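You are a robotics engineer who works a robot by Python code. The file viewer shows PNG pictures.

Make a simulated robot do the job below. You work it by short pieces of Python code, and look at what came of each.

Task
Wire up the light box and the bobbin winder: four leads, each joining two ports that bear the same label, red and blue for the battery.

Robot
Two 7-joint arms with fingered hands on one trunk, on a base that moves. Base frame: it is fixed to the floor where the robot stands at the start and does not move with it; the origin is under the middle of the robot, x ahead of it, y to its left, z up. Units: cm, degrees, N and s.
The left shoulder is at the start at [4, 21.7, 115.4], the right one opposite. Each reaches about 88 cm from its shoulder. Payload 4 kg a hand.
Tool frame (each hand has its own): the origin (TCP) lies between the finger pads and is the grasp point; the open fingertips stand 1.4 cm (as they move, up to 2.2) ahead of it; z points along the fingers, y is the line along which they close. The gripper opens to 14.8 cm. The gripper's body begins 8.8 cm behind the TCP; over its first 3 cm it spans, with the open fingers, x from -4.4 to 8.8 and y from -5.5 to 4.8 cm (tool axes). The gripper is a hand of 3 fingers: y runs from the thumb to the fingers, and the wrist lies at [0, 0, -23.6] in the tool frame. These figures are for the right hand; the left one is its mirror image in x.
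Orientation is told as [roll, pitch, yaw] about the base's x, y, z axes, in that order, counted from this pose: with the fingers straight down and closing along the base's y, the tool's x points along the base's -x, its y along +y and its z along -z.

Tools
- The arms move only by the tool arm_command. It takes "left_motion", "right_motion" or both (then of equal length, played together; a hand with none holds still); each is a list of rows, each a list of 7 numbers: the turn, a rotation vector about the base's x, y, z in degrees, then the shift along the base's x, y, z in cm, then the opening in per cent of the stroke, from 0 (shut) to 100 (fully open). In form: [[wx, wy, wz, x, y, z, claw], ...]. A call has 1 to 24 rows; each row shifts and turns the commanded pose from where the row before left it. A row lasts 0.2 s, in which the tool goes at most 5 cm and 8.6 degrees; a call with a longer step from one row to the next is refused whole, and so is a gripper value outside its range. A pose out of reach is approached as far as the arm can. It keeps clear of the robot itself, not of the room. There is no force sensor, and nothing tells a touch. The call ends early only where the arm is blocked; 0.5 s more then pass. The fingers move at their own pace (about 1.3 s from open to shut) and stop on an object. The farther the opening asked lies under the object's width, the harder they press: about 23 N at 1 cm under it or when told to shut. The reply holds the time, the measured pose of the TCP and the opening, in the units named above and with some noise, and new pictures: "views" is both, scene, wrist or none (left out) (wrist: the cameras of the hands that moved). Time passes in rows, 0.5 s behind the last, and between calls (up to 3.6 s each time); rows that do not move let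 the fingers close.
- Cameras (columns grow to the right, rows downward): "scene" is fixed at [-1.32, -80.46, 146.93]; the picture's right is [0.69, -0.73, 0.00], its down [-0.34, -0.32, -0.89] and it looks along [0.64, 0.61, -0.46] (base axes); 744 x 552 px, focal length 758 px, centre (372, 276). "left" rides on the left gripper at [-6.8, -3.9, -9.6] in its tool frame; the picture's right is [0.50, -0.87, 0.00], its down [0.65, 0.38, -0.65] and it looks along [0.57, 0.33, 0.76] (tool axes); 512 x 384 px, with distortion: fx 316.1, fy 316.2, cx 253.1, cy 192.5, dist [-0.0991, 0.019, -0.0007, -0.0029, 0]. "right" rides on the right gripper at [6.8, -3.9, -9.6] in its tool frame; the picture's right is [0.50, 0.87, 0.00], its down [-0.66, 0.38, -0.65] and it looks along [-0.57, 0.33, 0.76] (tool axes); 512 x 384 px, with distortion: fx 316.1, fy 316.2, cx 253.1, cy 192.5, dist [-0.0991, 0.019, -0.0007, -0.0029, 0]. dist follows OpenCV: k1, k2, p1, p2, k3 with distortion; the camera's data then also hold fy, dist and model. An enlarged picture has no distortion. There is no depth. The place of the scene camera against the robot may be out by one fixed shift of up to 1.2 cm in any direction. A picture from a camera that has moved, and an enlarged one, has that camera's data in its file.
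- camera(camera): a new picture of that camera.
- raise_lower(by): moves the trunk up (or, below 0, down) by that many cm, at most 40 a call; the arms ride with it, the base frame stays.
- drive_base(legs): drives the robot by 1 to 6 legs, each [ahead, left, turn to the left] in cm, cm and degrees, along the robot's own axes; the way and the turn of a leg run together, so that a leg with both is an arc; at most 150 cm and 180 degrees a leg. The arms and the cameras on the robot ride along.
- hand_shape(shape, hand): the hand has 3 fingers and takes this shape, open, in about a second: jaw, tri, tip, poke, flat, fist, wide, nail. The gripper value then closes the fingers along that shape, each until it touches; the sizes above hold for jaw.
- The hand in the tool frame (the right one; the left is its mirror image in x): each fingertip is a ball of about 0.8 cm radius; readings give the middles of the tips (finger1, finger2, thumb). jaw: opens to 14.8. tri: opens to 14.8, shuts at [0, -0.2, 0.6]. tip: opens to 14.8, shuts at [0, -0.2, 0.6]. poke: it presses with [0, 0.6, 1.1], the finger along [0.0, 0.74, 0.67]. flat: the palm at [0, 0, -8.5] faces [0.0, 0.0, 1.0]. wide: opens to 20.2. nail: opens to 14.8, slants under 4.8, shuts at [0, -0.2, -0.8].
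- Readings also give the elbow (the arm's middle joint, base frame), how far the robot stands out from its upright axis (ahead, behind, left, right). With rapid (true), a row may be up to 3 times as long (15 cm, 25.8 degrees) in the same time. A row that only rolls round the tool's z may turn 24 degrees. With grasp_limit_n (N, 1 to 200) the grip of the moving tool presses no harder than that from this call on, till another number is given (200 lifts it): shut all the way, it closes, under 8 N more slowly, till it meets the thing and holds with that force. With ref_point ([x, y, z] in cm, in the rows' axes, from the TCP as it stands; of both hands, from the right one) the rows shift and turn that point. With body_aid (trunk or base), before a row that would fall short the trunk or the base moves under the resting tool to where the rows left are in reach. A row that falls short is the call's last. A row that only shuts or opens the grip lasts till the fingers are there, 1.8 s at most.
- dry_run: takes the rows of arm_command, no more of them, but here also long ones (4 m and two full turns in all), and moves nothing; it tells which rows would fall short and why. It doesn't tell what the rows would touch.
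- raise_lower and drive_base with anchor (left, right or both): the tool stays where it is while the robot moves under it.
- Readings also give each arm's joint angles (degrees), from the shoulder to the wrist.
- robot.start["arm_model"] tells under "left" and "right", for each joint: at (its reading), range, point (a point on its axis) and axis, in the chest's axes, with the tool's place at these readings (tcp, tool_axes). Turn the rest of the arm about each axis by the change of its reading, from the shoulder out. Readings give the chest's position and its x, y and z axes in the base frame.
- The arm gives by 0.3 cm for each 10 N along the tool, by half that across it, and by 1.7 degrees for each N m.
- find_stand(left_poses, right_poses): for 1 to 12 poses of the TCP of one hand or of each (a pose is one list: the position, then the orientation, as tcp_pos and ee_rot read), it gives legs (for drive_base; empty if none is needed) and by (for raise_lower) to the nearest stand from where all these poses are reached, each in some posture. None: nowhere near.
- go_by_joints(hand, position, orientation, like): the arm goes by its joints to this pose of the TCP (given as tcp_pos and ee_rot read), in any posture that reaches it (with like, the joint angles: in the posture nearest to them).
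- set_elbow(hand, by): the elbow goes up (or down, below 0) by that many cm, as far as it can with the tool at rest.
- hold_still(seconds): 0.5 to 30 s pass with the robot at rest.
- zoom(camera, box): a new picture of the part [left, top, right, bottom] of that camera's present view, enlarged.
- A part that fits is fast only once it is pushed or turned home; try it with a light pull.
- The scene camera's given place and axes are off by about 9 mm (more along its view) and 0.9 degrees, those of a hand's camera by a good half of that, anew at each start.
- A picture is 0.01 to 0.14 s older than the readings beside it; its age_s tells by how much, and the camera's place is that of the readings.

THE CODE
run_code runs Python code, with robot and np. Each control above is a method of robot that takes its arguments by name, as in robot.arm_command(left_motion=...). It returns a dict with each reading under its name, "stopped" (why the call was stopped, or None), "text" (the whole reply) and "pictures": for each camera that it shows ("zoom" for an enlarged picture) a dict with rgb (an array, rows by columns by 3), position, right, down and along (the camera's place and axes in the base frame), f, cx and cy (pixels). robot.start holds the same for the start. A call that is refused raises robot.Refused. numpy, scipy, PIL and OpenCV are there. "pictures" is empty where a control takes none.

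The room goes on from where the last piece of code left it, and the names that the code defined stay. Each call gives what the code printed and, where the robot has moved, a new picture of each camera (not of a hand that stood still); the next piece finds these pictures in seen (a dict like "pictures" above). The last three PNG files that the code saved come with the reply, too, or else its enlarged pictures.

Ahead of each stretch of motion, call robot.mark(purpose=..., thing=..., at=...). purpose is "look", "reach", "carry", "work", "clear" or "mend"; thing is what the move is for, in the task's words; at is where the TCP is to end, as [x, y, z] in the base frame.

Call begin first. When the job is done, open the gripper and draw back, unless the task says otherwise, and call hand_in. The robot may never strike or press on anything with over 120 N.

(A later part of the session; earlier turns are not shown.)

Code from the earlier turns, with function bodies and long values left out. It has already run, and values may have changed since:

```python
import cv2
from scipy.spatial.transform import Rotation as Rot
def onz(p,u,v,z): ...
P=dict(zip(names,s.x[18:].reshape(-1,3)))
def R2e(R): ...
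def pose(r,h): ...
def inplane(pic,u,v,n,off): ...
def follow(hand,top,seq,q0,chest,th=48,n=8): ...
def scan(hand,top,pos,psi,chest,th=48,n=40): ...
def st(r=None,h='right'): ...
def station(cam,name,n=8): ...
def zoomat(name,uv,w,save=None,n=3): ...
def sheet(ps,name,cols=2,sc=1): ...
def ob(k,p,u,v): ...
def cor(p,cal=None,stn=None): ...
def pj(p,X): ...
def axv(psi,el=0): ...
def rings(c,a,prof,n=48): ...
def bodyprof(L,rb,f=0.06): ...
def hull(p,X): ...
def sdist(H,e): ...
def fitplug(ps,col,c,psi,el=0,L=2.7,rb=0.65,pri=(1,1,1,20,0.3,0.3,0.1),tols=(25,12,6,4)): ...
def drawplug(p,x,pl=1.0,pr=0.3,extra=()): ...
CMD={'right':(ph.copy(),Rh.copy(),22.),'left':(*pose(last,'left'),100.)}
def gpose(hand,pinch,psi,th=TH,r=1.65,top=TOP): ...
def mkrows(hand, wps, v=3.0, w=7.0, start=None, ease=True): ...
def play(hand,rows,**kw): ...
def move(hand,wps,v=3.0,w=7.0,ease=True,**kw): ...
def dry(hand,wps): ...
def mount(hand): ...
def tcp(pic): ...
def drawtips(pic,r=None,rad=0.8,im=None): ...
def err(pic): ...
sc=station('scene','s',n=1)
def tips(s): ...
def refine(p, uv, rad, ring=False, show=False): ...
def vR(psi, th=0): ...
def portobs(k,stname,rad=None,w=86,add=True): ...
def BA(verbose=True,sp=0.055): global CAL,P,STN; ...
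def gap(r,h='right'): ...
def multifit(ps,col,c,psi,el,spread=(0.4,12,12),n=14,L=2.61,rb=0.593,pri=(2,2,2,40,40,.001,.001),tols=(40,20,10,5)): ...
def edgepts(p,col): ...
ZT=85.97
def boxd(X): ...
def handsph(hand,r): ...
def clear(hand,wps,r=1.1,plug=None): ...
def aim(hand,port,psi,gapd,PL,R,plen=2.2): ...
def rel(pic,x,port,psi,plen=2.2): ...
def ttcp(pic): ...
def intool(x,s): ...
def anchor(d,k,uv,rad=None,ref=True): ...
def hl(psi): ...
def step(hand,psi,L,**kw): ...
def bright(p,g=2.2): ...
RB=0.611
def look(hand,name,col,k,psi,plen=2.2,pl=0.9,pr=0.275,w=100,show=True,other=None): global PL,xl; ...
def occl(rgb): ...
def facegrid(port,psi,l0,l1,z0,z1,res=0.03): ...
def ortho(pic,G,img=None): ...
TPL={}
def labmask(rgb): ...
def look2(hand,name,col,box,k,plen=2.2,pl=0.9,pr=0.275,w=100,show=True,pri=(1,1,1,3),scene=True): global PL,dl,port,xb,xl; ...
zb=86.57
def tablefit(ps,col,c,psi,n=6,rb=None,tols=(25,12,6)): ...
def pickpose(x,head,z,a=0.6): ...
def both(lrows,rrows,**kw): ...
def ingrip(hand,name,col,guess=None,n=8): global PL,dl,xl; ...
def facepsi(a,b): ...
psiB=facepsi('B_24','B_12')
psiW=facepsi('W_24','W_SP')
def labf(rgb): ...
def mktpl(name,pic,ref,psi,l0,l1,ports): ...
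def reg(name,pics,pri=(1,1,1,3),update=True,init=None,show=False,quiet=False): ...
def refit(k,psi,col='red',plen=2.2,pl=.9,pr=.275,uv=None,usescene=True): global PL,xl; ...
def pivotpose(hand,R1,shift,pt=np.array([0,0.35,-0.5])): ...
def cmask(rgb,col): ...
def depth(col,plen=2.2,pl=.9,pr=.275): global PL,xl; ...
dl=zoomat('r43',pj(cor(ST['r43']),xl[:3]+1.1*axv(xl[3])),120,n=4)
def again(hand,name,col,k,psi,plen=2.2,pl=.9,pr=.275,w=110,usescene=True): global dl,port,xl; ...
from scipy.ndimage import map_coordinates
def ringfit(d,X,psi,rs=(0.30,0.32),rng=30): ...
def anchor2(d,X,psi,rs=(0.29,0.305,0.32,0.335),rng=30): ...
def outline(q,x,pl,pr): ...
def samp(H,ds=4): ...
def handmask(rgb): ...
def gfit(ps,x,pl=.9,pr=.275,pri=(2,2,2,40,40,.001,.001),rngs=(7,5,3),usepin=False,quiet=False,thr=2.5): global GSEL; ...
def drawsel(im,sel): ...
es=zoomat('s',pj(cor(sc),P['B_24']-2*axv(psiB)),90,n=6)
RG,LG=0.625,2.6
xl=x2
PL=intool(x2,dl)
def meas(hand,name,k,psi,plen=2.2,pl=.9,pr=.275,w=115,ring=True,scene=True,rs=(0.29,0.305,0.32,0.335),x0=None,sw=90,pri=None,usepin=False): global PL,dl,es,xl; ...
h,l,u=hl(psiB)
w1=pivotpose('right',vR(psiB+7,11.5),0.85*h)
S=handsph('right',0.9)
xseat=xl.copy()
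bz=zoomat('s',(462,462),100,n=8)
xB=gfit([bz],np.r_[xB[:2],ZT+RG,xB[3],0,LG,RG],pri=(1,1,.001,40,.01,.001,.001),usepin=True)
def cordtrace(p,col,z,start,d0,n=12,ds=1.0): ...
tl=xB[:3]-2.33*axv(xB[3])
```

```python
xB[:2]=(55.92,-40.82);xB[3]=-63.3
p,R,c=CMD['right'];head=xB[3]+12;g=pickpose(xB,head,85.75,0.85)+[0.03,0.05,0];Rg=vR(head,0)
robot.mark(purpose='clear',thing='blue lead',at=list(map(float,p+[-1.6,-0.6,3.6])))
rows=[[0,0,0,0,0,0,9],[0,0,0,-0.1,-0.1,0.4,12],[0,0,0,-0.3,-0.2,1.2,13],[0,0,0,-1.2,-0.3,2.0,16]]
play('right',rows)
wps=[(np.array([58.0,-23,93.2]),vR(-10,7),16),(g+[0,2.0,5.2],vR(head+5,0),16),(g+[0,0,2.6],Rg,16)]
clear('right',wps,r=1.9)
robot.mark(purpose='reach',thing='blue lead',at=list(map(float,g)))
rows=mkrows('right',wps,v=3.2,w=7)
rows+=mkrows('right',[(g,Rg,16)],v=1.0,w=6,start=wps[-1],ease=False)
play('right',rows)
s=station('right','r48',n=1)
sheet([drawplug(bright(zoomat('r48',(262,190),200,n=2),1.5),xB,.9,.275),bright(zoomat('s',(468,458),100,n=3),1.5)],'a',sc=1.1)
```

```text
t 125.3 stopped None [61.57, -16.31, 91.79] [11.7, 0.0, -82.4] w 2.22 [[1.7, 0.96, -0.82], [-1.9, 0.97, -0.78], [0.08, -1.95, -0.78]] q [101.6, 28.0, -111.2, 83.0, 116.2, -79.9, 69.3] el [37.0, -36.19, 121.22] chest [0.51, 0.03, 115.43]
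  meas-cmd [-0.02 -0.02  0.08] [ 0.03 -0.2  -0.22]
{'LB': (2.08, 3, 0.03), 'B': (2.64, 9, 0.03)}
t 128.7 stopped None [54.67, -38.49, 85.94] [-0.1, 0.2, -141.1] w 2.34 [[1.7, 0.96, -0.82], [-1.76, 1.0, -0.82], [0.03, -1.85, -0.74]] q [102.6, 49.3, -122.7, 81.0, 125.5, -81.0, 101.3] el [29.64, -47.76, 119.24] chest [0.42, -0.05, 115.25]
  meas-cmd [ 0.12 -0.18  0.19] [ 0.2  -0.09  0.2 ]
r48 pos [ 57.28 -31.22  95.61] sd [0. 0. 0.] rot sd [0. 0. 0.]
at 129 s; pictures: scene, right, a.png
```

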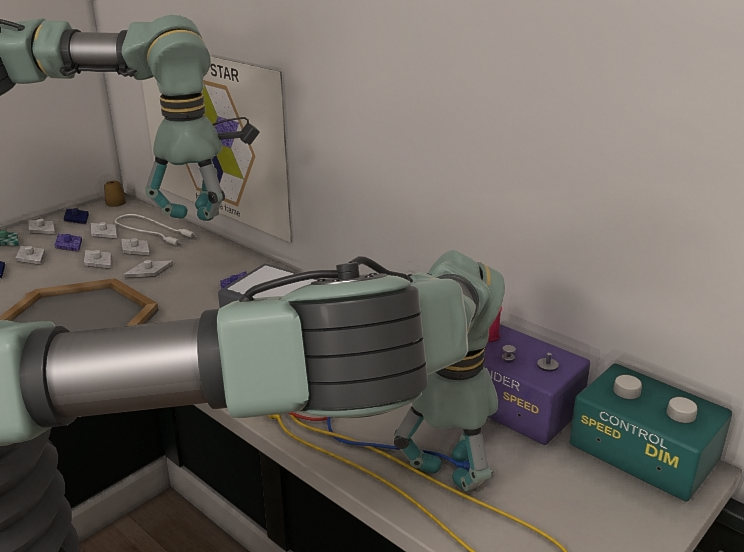

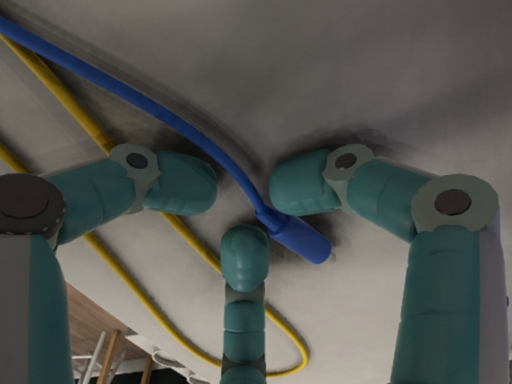

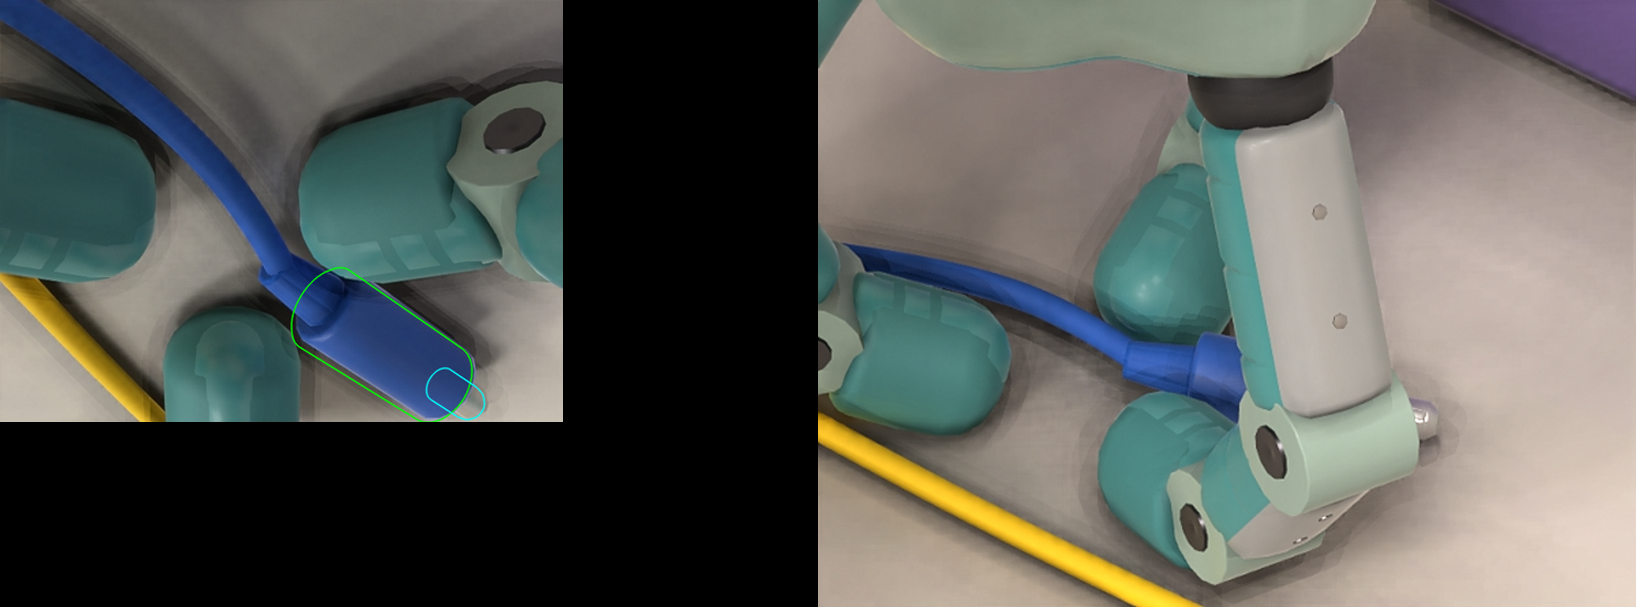

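```python
play('right',[[0,0,0,0,0,0,0]]*4,grasp_limit_n=5)
robot.mark(purpose='carry',thing='blue lead',at=[61.0,-32.5,88.2])
step('right',0,[(0,0,.5),(0,0,.7),(0,0,.8),(0,0,.6)])
def ingrip2(hand,name,col,pl=.9,pr=.275,guess=None,n=6):
    global PL,xl,dl
    s=station(hand,name,n=1);p,R=tcp(s);sg=1 if hand=='right' else -1
    g=guess or (np.array([-.55*sg,2.9,-0.2]),np.array([-.2*sg,.96,.15]))
    a=R@g[1];c=p+R@g[0];dl=zoomat(name,pj(cor(s),c+0.5*a),120,n=3)
    xl=multifit([dl],col,c,np.degrees(np.arctan2(a[1],a[0])),np.degrees(np.arcsin(a[2])),L=2.62,rb=RB-0.01,n=n,spread=(.3,10,8));xl[5:]=LG,RG
    xl=gfit([dl],xl,pl,pr)
    PL=intool(xl,s);print('yaw in grip %.1f sag %.1f'%(np.degrees(np.arctan2(-PL[1][0],PL[1][1])),np.degrees(np.arcsin(PL[1][2]))))
    sheet([drawsel(drawplug(bright(dl,1.5),xl,pl,pr),GSEL[0])],'a',cols=1,sc=1.5)
ingrip2('right','r49','blue')
```

```text
t 130.2 stopped None [54.8, -38.38, 85.95] [-0.1, 0.4, -141.1] w 0.43 [[0.74, 0.64, -0.78], [-1.21, 0.66, -0.98], [-0.01, -0.77, -0.82]] q [102.6, 49.3, -122.7, 81.1, 125.4, -80.8, 101.3] el [29.64, -47.76, 119.24] chest [0.45, -0.01, 115.25]
  meas-cmd [ 0.25 -0.07  0.2 ] [ 0.33 -0.25  0.2 ]
t 131.7 stopped None [54.44, -38.66, 88.17] [-0.1, 0.1, -141.0] w 0.26 [[0.87, 0.46, -0.84], [-1.21, 0.45, -0.79], [-0.01, -0.77, -0.82]] q [105.5, 49.8, -122.7, 82.0, 127.7, -84.2, 102.5] el [29.26, -47.75, 120.25] chest [0.47, -0.19, 115.14]
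  meas-cmd [-0.11 -0.35 -0.18] [ 0.14 -0.02  0.3 ]
r49 pos [ 57.24 -31.22  97.87] sd [0. 0. 0.] rot sd [0. 0. 0.]
best 271 [ 55.76 -40.97  88.58 -59.99  -6.53   2.62   0.6 ]
gfit [ 55.73 -41.13  88.44] psi -59.5 el -5.7 L 2.60 r 0.625 n [(101, 0)] med 0.24
tool: centre [-0.64  2.84 -0.19] axis [-0.15  0.98  0.1 ] tail [-0.29  0.55 -0.42] pin tip [-0.96  5.    0.02]
yaw in grip 8.5 sag 5.6
at 132 s; pictures: scene, right, a.png
```

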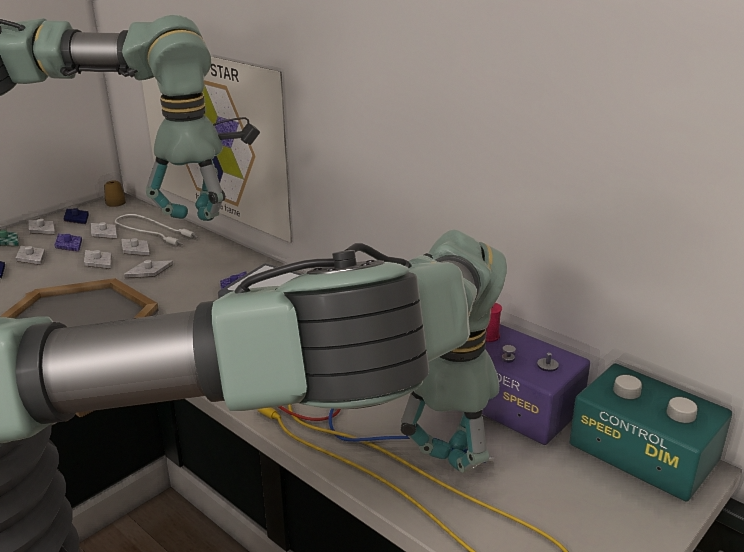

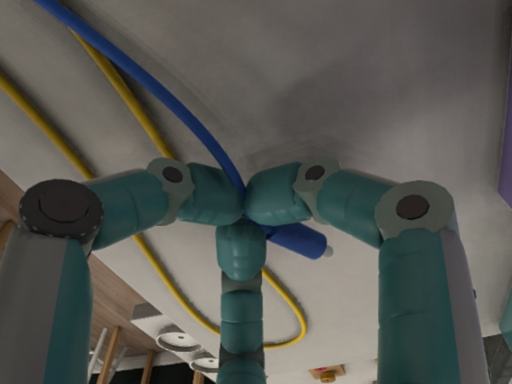

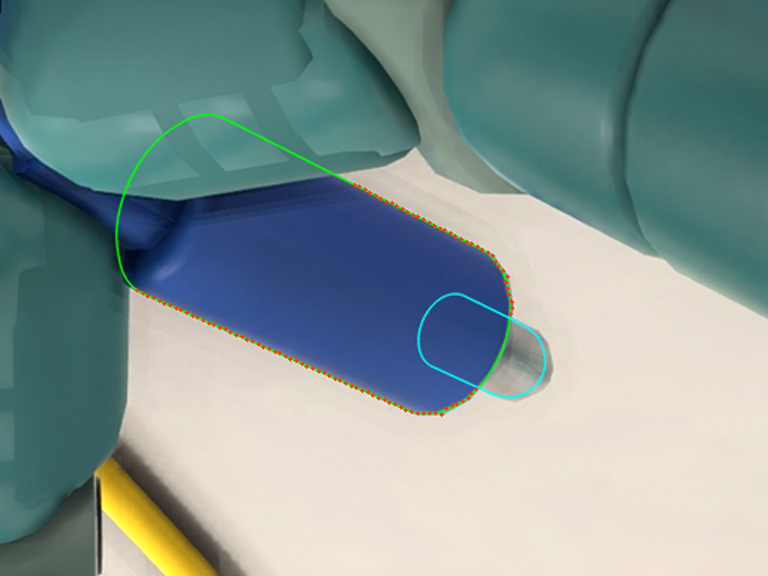

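```python
R1=vR(psiW+8,7.5); tgt=aim('right',P['W_24'],psiW,0.9,PL,R1)+[0,0.1,0]; print(tgt)
wps=[(np.array([55.6,-35.6,88.9]),vR(-22,4),0),(tgt-[1.0,0.3,-0.1],vR(psiW+4,7),0),(tgt,R1,0)]
clear('right',wps,r=0.9,plug=PL)
robot.mark(purpose='carry',thing='blue lead',at=list(map(float,tgt)))
move('right',wps,v=1.5,w=6)
e=meas('right','r50','W_24',psiW,pl=.93,pr=.285,plen=2.23,w=125)
```

```text
[ 58.93 -32.51  88.32]
{'W': (0.86, 25, 1.0)}
t 135.1 stopped None [58.97, -32.77, 88.26] [7.4, 0.1, -79.9] w 0.27 [[0.87, 0.46, -0.84], [-1.21, 0.45, -0.79], [-0.01, -0.77, -0.82]] q [97.2, 46.1, -108.8, 82.0, 117.6, -83.4, 49.2] el [31.19, -46.35, 117.6] chest [0.48, -0.17, 115.14]
  meas-cmd [ 0.04 -0.26 -0.06] [0.08 0.12 0.1 ]
r50 pos [ 52.69 -26.88  97.25] sd [0. 0. 0.] rot sd [0. 0. 0.]
ring score 12.2 r 0.335 [394.36 247.47] shift [-0.05 -0.12  0.01]
gfit [ 61.62 -32.83  88.84] psi 3.7 el 2.8 L 2.60 r 0.625 n [(95, 0)] med 0.23
tip rel port: ahead -1.05 left 0.01 up 0.00 | yaw 1.7 pitch 2.8
gfit [ 61.47 -32.74  88.96] psi 3.7 el 2.8 L 2.60 r 0.616 n [(94, 0), (49, 0)] med 0.25
tip rel port: ahead -1.19 left 0.11 up 0.12 | yaw 1.7 pitch 2.8
tool: centre [-0.4   2.64 -0.39] axis [-0.11  0.99  0.08] tail [-0.14  0.34 -0.57] pin tip [-0.64  4.82 -0.21]
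tcp-cmd [-0.06 -0.28 -0.08]
at 135 s; pictures: scene, right, a.png
```

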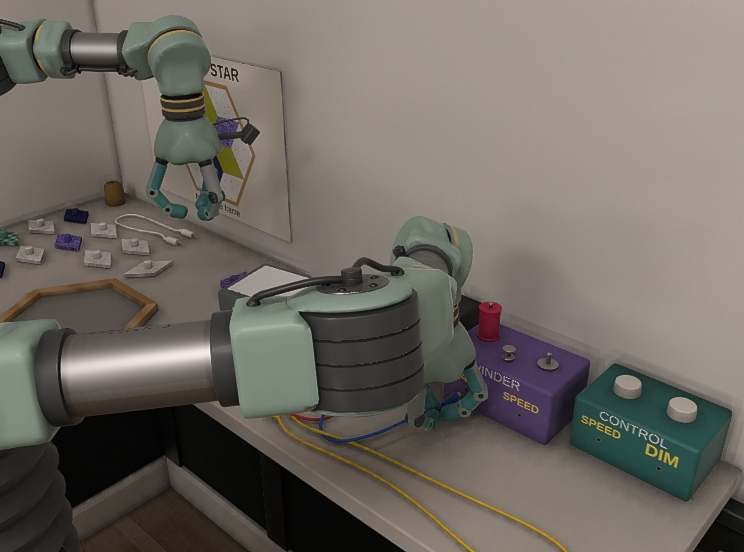

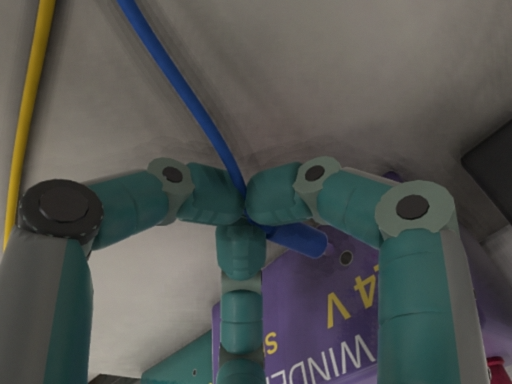

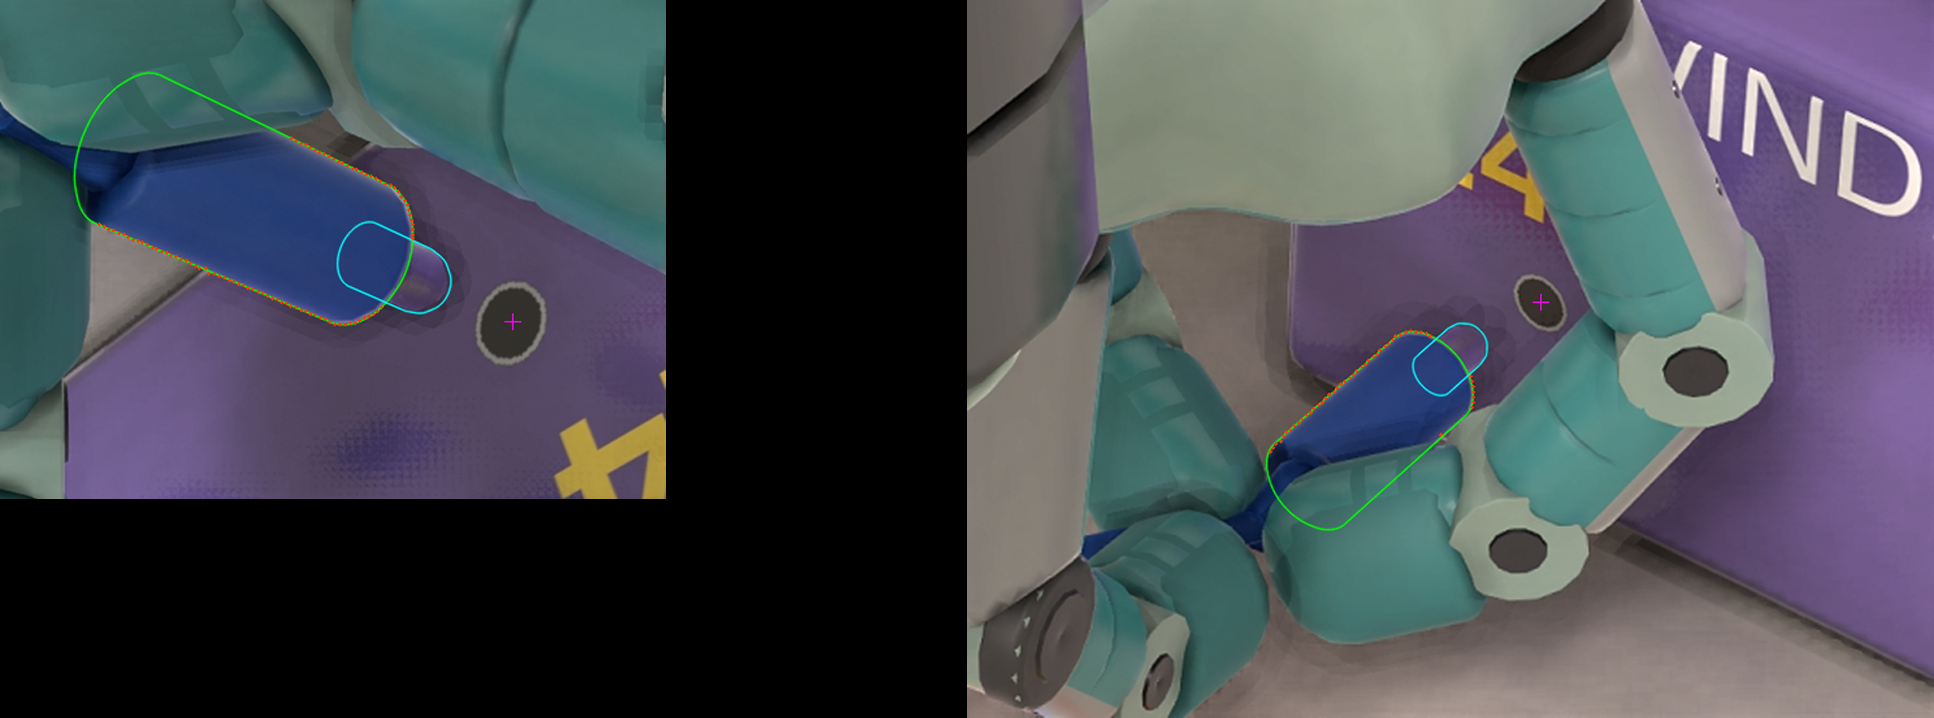

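```python
def align(hand,k,psi,gapd,plen,fy=1,fp=1,off=(0,0)):
    h,l,u=hl(psi);a=axv(xl[3],xl[4]);tip=xl[:3]+plen*a
    a1=axv(xl[3]+fy*(psi-xl[3]),xl[4]*(1-fp));Q=Rot.from_rotvec(np.cross(a,a1)).as_matrix()
    p,R,c=CMD[hand];return (P[k]-gapd*h+off[0]*l+off[1]*u+Q@(p-tip),Q@R,c)
w1=align('right','W_24',psiW,0.25,2.23,0.8,0.8);print(w1[0]-CMD['right'][0])
robot.mark(purpose='work',thing='blue lead',at=[61.6,-32.5,88.2])
move('right',[w1],v=0.4,w=1.5,ease=False)
e=meas('right','r51','W_24',psiW,pl=.93,pr=.285,plen=2.23,w=115)
```

```text
[0.92 0.03 0.07]
t 136.1 stopped None [59.87, -32.71, 88.21] [5.4, 0.2, -81.5] w 0.27 [[0.87, 0.46, -0.84], [-1.12, 0.48, -0.77], [-0.01, -0.77, -0.82]] q [96.9, 43.4, -108.9, 76.8, 120.9, -85.8, 48.6] el [32.2, -44.83, 117.74] chest [0.51, -0.14, 115.14]
  meas-cmd [ 0.02 -0.24 -0.17] [-0.07 -0.15 -0.16]
r51 pos [ 54.02 -26.8   97.32] sd [0. 0. 0.] rot sd [0. 0. 0.]
ring score 13.7 r 0.335 [355.39 244.03] shift [0.09 0.04 0.09]
gfit [ 62.63 -32.85  88.7 ] psi 2.3 el 0.8 L 2.60 r 0.625 n [(111, 0)] med 0.24
tip rel port: ahead -0.03 left -0.10 up -0.22 | yaw 0.3 pitch 0.8
gfit [ 62.46 -32.72  88.87] psi 2.3 el 0.7 L 2.56 r 0.612 n [(109, 0), (46, 0)] med 0.24
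tip rel port: ahead -0.20 left 0.04 up -0.05 | yaw 0.3 pitch 0.7
tool: centre [-0.35  2.62 -0.43] axis [-0.11  0.99  0.08] tail [-0.1   0.32 -0.62] pin tip [-0.59  4.8  -0.25]
tcp-cmd [ 0.01 -0.27 -0.19]
at 136 s; pictures: scene, right, a.png
```

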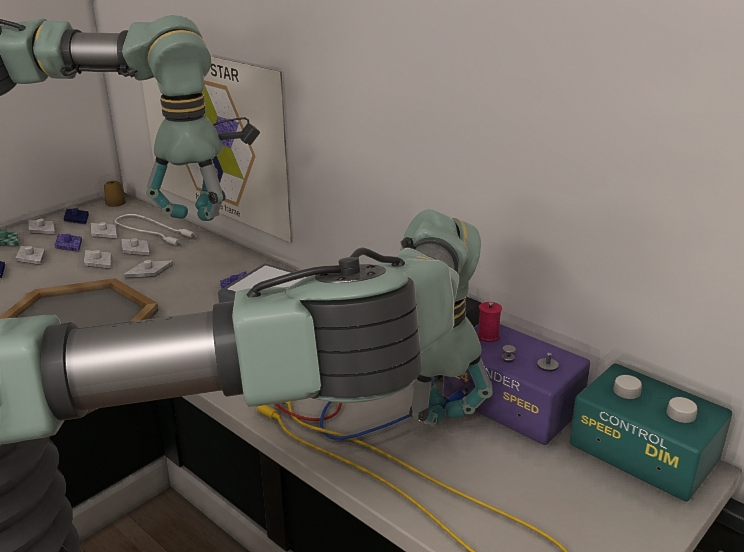

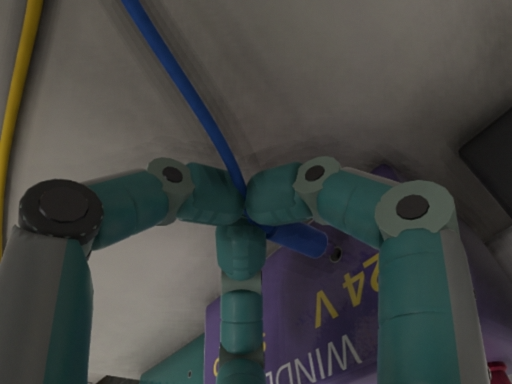

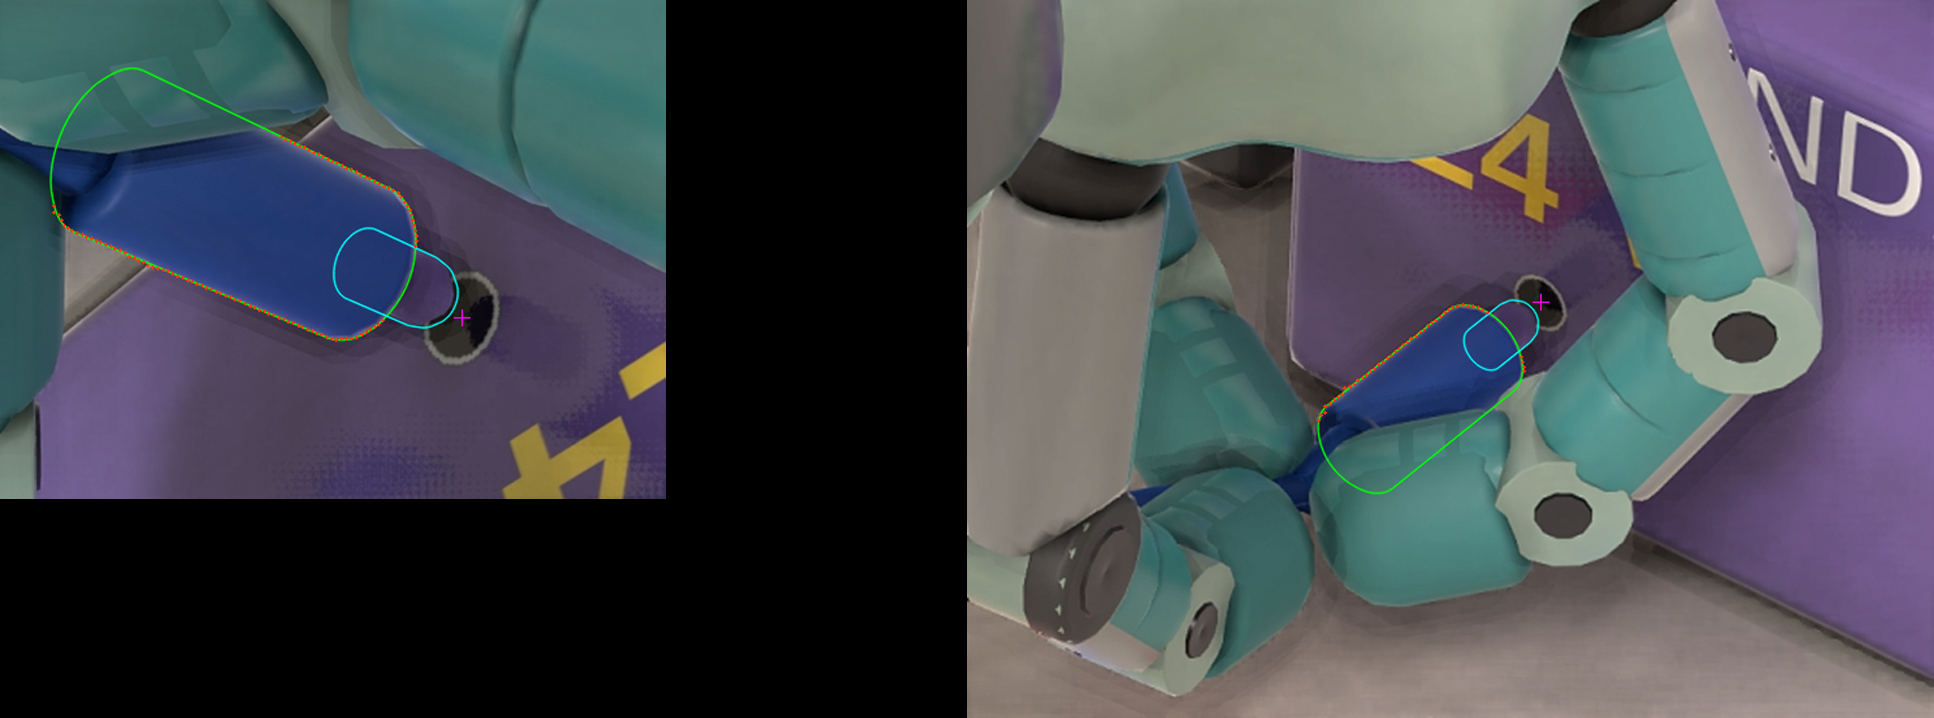

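```python
def boxshift(ref,X,psi,w=90):
    cur=zoomat('s',ref['uv'],ref['w'],n=4);a=cv2.cvtColor(ref['rgb'],cv2.COLOR_RGB2GRAY).astype(np.float32);b=cv2.cvtColor(cur['rgb'],cv2.COLOR_RGB2GRAY).astype(np.float32)
    uv=np.int32(pj(cor(ref),X));T=a[uv[1]-45:uv[1]+45,uv[0]-60:uv[0]+60];m=cv2.matchTemplate(b,T,cv2.TM_CCOEFF_NORMED);_,v,_,lo=cv2.minMaxLoc(m)
    d=np.array(lo)-[uv[0]-60,uv[1]-45];print('box px shift',d,'corr %.2f'%v,'cm',onz(cor(ref),*(pj(cor(ref),X)+d),X[2])-X);return cur
def mkref(X,w=110):
    uv=pj(cor(sc),X);r=zoomat('s',uv,w,n=4);r['uv']=uv;r['w']=w;return r
XW=P['W_SP']+[0,0,1.6];refW=mkref(XW)
h,l,u=hl(psiW)
rows=[[0,0,0,*map(float,a*h+b*l+c*u),0] for a,b,c in [(0.15,-0.03,0.05),(0.25,0,0),(0.25,0,0)]]
p,R,c=CMD['right'];p1=p+0.65*h-0.03*l+0.05*u;R2=vR(psiW+6.3,10);pt=np.array([-0.1,0.35,-0.6])
rows+=mkrows('right',[(p1+R@pt+0.6*h-R2@pt,R2,0)],v=0.25,w=1.7,start=(p1,R,0),ease=False)
play('right',rows)
e=meas('right','r52','W_24',psiW,pl=.93,pr=.285,plen=2.23,ring=False)
_=boxshift(refW,XW,psiW)
```

```text
t 137.8 stopped None [61.11, -32.59, 88.3] [9.8, -0.2, -81.8] w 0.3 [[0.74, 0.47, -0.79], [-1.12, 0.4, -0.92], [-0.01, -0.77, -0.82]] q [96.2, 44.4, -107.9, 78.5, 115.8, -81.5, 49.0] el [31.84, -45.06, 117.5] chest [0.55, 0.02, 115.11]
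  meas-cmd [-0.04 -0.14 -0.11] [-0.23  0.17 -0.1 ]
r52 pos [ 54.58 -26.66  97.02] sd [0. 0. 0.] rot sd [0. 0. 0.]
gfit [ 63.66 -32.86  88.68] psi 19.1 el 15.2 L 2.60 r 0.625 n [(85, 0)] med 0.26
tip rel port: ahead 0.82 left 0.47 up 0.32 | yaw 17.1 pitch 15.2
gfit [ 63.54 -32.78  88.78] psi 17.3 el 13.6 L 2.60 r 0.619 n [(85, 0), (16, 0)] med 0.33
tip rel port: ahead 0.74 left 0.50 up 0.35 | yaw 15.3 pitch 13.6
tool: centre [-0.51  2.55 -0.1 ] axis [ 0.15  0.99 -0.07] tail [-0.86  0.26  0.06] pin tip [-0.17  4.72 -0.26]
tcp-cmd [-0.16 -0.18 -0.17]
box px shift [0 0] corr 1.00 cm [-0. -0.  0.]
at 138 s; pictures: scene, right, a.png
```

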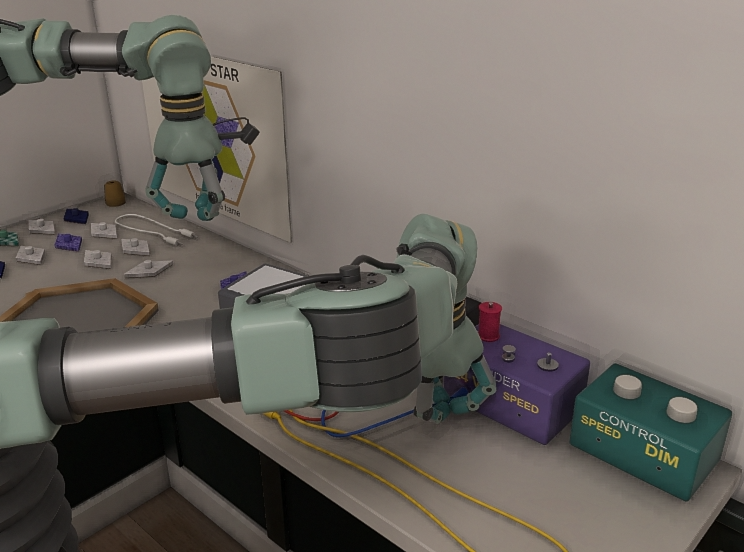

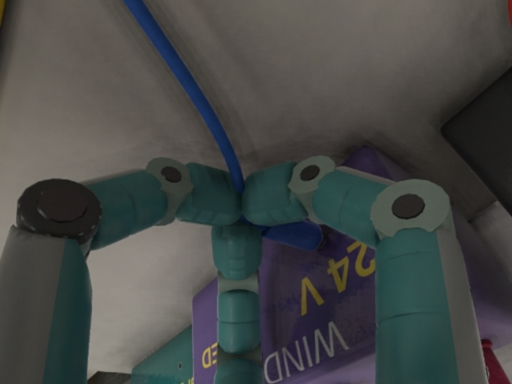

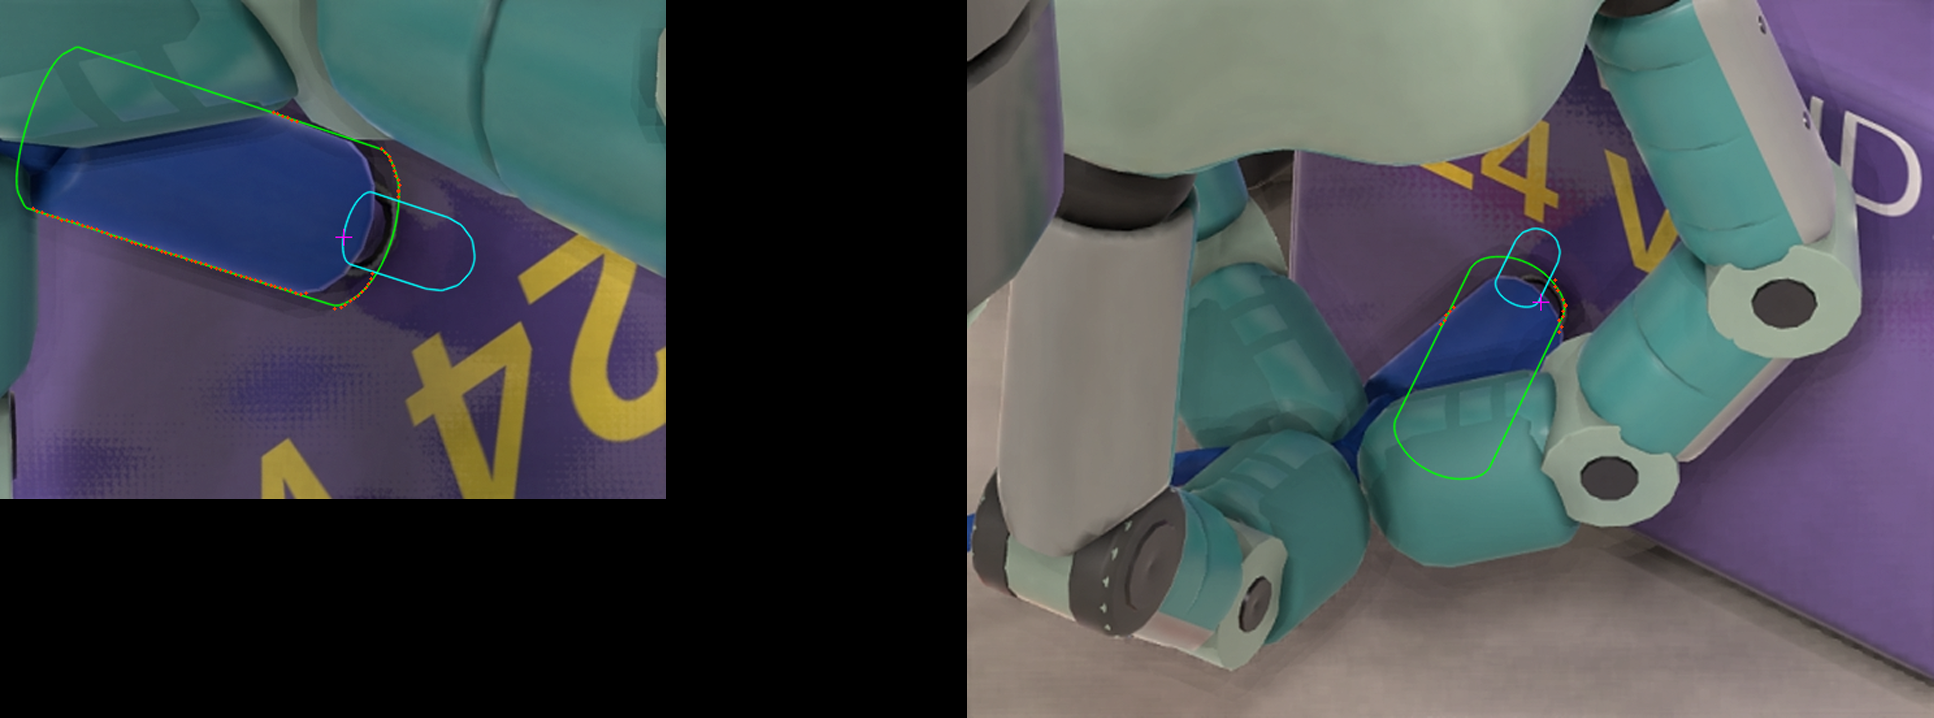

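```python
def seat(hand,name,col,k,psi,port=None,show=True,uvw=115):
    # gap between the plug's shoulder and the face, from the scene view; plug taken to lie on the port's axis
    global es,dl
    X=P[k] if port is None else port;a=axv(psi);es=zoomat('s',pj(cor(sc),X-1.2*a),90,n=6);q=cor(es);E=edgepts(es,col);G=np.arange(-0.6,0.9,0.02)
    s_=[np.exp(-(sdist(hull(q,rings(X-(1.3+g)*a,a,bodyprof(2.6,.61))),E)/1.5)**2/2).sum() for g in G];g=G[np.argmax(s_)];print('scene gap %.2f score %.0f'%(g,max(s_)))
    x=np.r_[X-(1.3+g)*a,psi,0,LG,RG];ims=[bright(es,1.6)['rgb']]
    if hand:
        s=station(hand,name,n=1);dl=zoomat(name,pj(cor(s),X-0.6*a),uvw,n=3);ims=[bright(dl,1.7)['rgb']]+ims
    if show: sheet(ims,'a',sc=1.3)
    return g
w1=pivotpose('right',vR(psiW+5,13),0.75*h,pt=np.array([-0.1,0.3,-0.6]))
S=handsph('right',1.0);print({k:round(float((d-S[:,3]).min()),2) for k,d in boxd(w1[0]-0.35*h+S[:,:3]@w1[1].T).items()})
move('right',[w1],v=0.2,w=1.2,ease=False)
seat('right','r53','blue','W_24',psiW);_=boxshift(refW,XW,psiW)
```

```text
{'LB': 14.27, 'B': 3.67, 'W': 0.16, 'C': 9.22, 'wall': 12.38, 'spool': 5.48}
t 139.3 stopped None [61.79, -32.58, 88.44] [12.9, -0.2, -82.9] w 0.29 [[0.74, 0.47, -0.79], [-1.08, 0.31, -0.91], [-0.01, -0.77, -0.82]] q [95.8, 45.2, -107.4, 80.0, 112.0, -78.2, 50.5] el [31.65, -45.64, 117.26] chest [0.5, 0.03, 115.11]
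  meas-cmd [-0.15 -0.16  0.04] [-0.21  0.07  0.1 ]
scene gap -0.16 score 87
r53 pos [ 54.93 -26.62  96.82] sd [0. 0. 0.] rot sd [0. 0. 0.]
box px shift [-1 -2] corr 0.99 cm [0.04 0.05 0.  ]
at 139 s; pictures: scene, right, a.png
```

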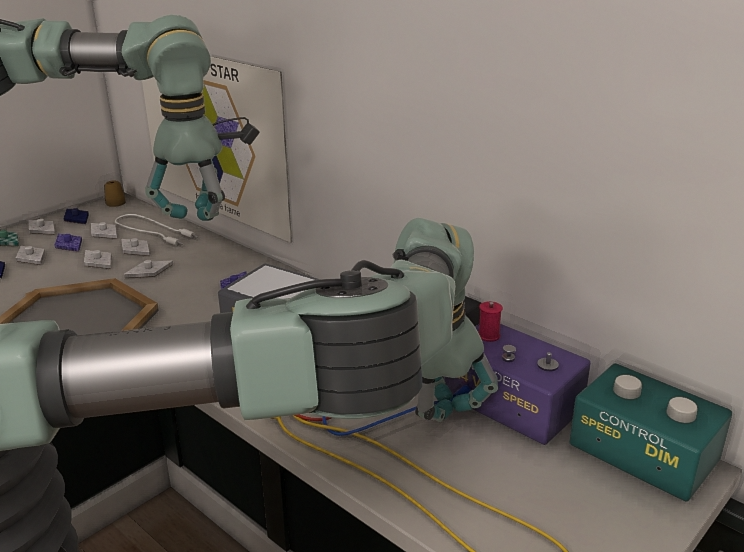

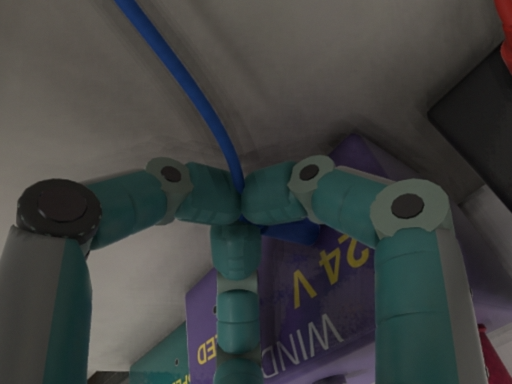

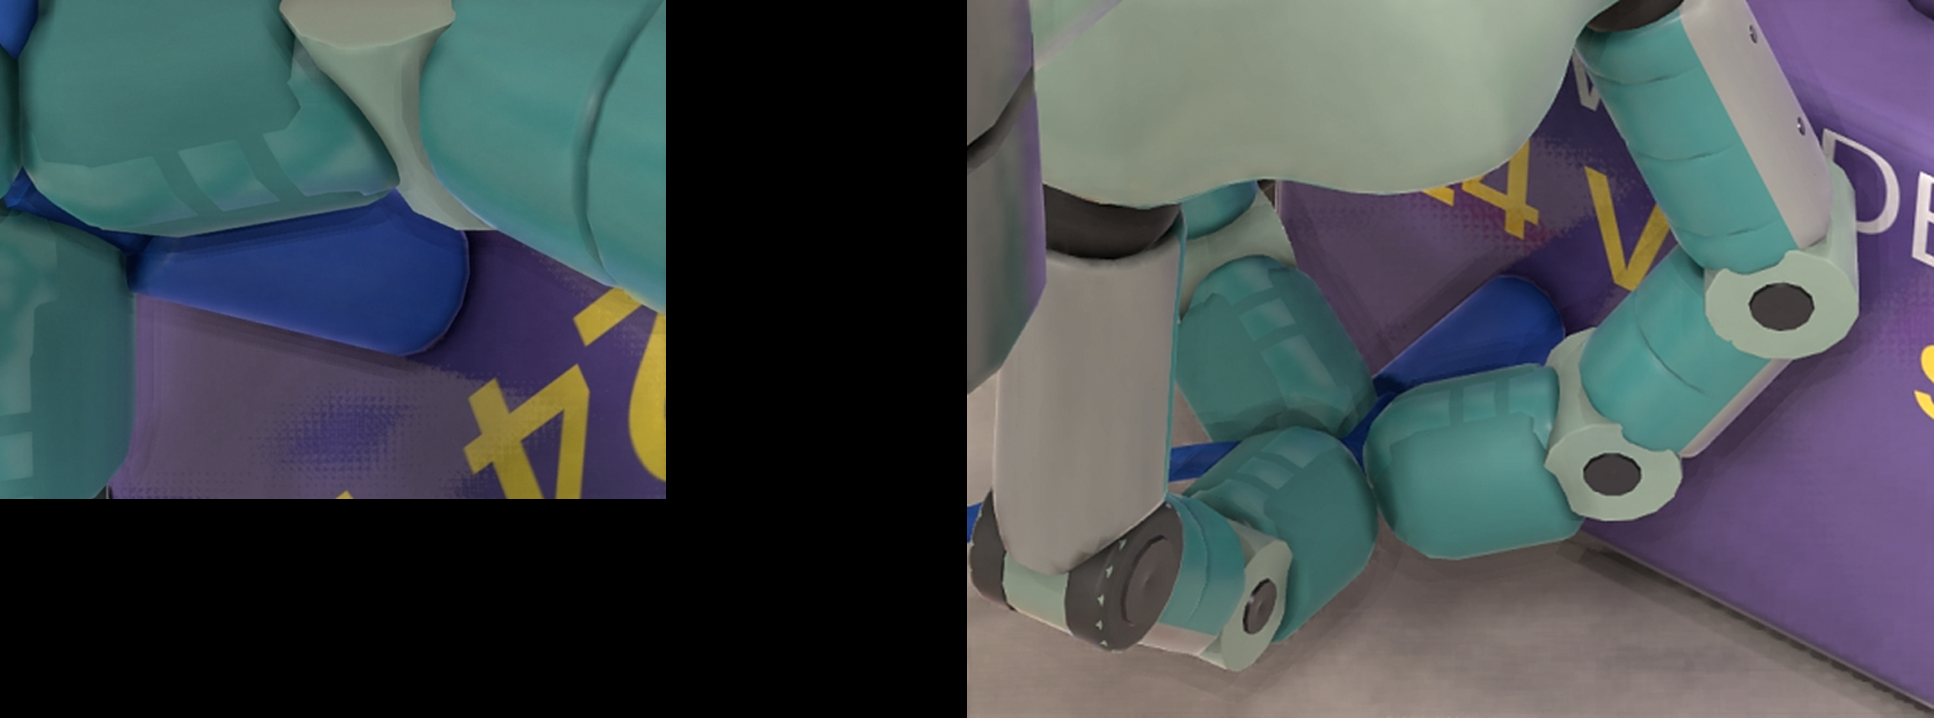

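```python
step('right',psiW,[(-0.3,0,0),(-0.3,0,0),(-0.2,0,0)])
seat('right','r54','blue','W_24',psiW);_=boxshift(refW,XW,psiW)
```

```text
t 140.2 stopped None [61.23, -32.59, 88.28] [13.1, -0.1, -82.9] w 0.24 [[0.71, 0.6, -0.84], [-1.17, 0.51, -0.92], [-0.01, -0.77, -0.82]] q [96.2, 46.3, -107.5, 82.2, 111.2, -78.0, 51.7] el [31.59, -46.33, 117.55] chest [0.65, -0.2, 115.17]
  meas-cmd [ 0.09 -0.15 -0.12] [-0.09 -0.11  0.1 ]
scene gap -0.32 score 93
r54 pos [ 54.53 -26.63  96.76] sd [0. 0. 0.] rot sd [0. 0. 0.]
box px shift [-1 -2] corr 0.99 cm [0.04 0.05 0.  ]
at 140 s; pictures: scene, right, a.png
```

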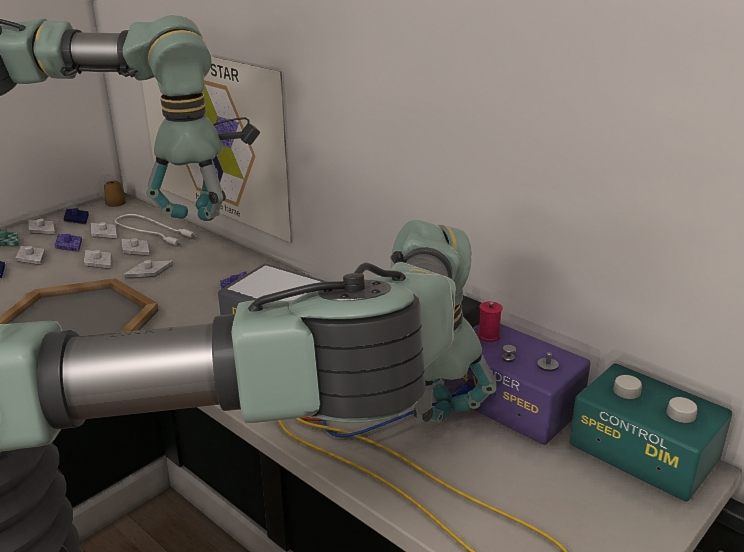

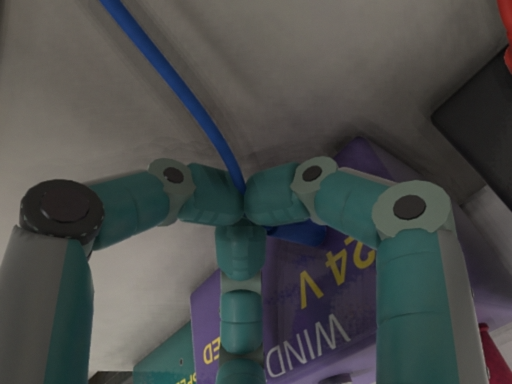

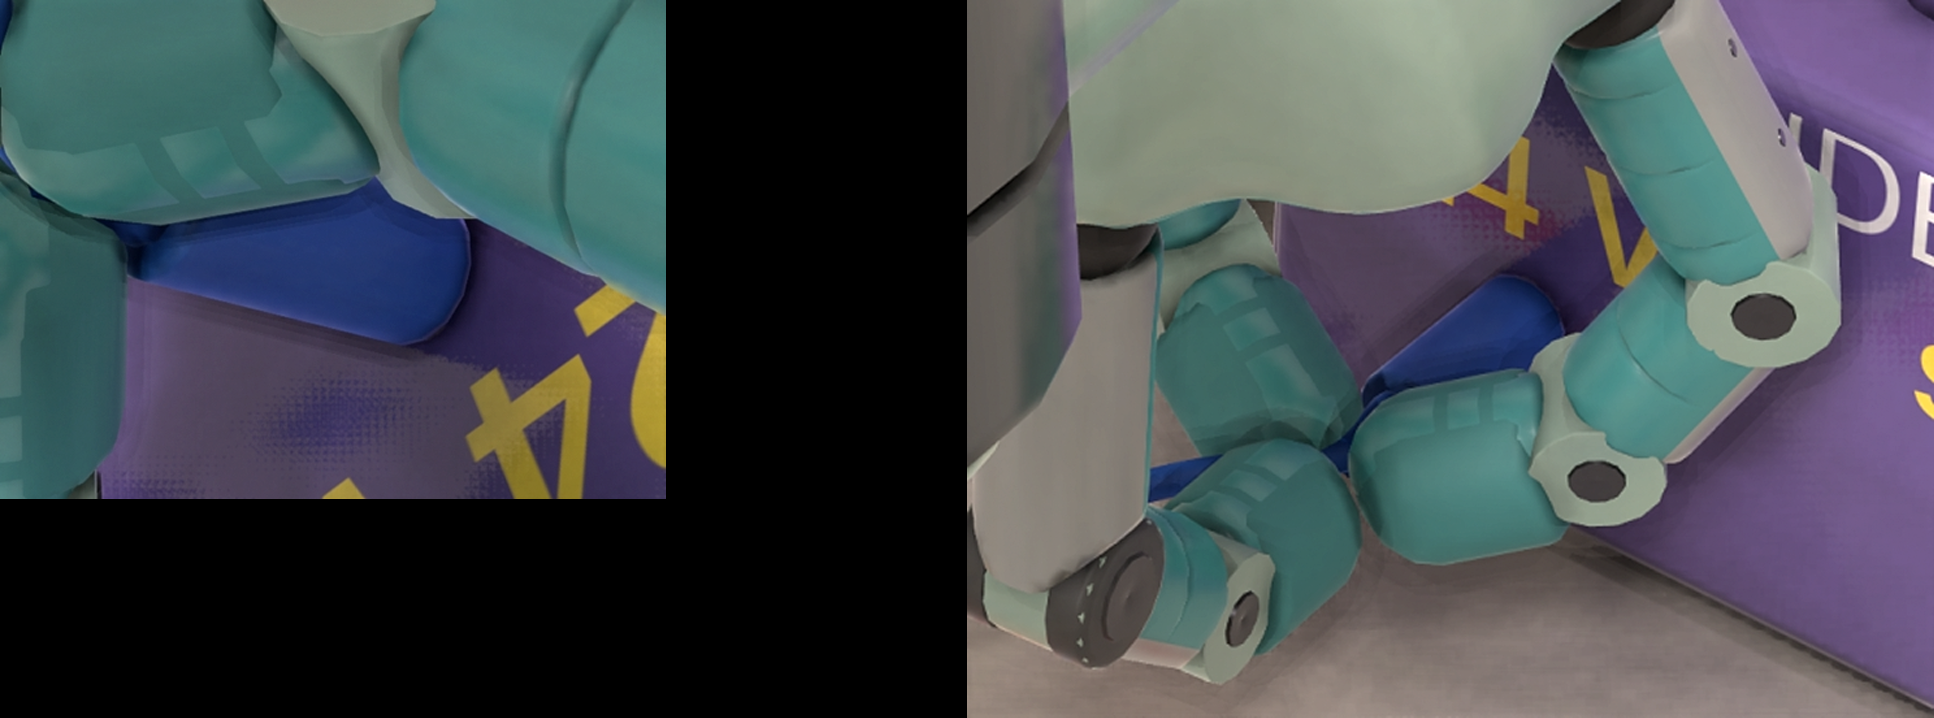

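```python
q=cor(sc)
def zp(u,v,z): return onz(q,250+(u-818)/1.1/4.376,337+v/1.1/4.376,z)
for n,pts in dict(A=[(941,258),(992,307),(1008,323)],B=[(866,340),(930,377),(958,391)]).items():
    X=[zp(*p_,zb) for p_ in pts];print(n,X,np.degrees(np.arctan2(*(X[0]-X[2])[1::-1])))
print('red if on table',[zp(*p_,ZT+.25)[:2] for p_ in [(865,125),(880,220),(925,315),(1000,365),(1140,402),(1245,360)]])
print('yA cord',[zp(*p_,ZT+.2)[:2] for p_ in [(1008,345),(1025,400),(1100,442),(1220,472)]])
print('yB cord',[zp(*p_,ZT+.2)[:2] for p_ in [(962,415),(985,455),(1050,495)]])
print(TPL['LB']['pose'],TPL['LB']['ports'])
p,R,c=CMD['right']
dry('right',[(p+[-1.6,0,3.6],R,16),(np.array([55,-25,95.]),vR(45,5),16),(np.array([49.8,-17,94.5]),vR(92,0),16),(np.array([49.8,-17,85.8]),vR(92,0),16),(np.array([49,-8,92]),vR(60,5),0),(np.array([51.5,1,88.3]),vR(20,12),0)])
```

```text
A [array([ 49.83, -11.99,  86.57]), array([ 49.32, -14.78,  86.57]), array([ 49.15, -15.65,  86.57])] 79.4142266529438
B [array([ 46.01, -13.4 ,  86.57]), array([ 46.16, -15.93,  86.57]), array([ 46.28, -16.94,  86.57])] 94.41384126721061
red if on table [array([52.91, -4.76]), array([50.12, -8.9 ]), array([ 48.11, -13.33]), array([ 48.06, -16.55]), array([ 49.57, -20.5 ]), array([ 52.75, -21.24])]
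yA cord [array([ 48.83, -15.98]), array([ 47.57, -18.13]), array([ 47.76, -20.91]), array([ 49.07, -24.1 ])]
yB cord [array([ 46.  , -17.39]), array([ 45.34, -19.1 ]), array([ 45.44, -21.56])]
[56.96 -6.25 88.9  11.2 ] {'LB_12': array([0., 0., 0.]), 'LB_DIM': array([-0.  ,  7.97,  0.04])}
every row is in reach
right fingertips at the last pose, as now bent (base frame): [[51.6, 1.6, 89.2], [52.2, -0.1, 89.3], [50.7, 0.5, 88.9]]
at 140 s; pictures: scene
```

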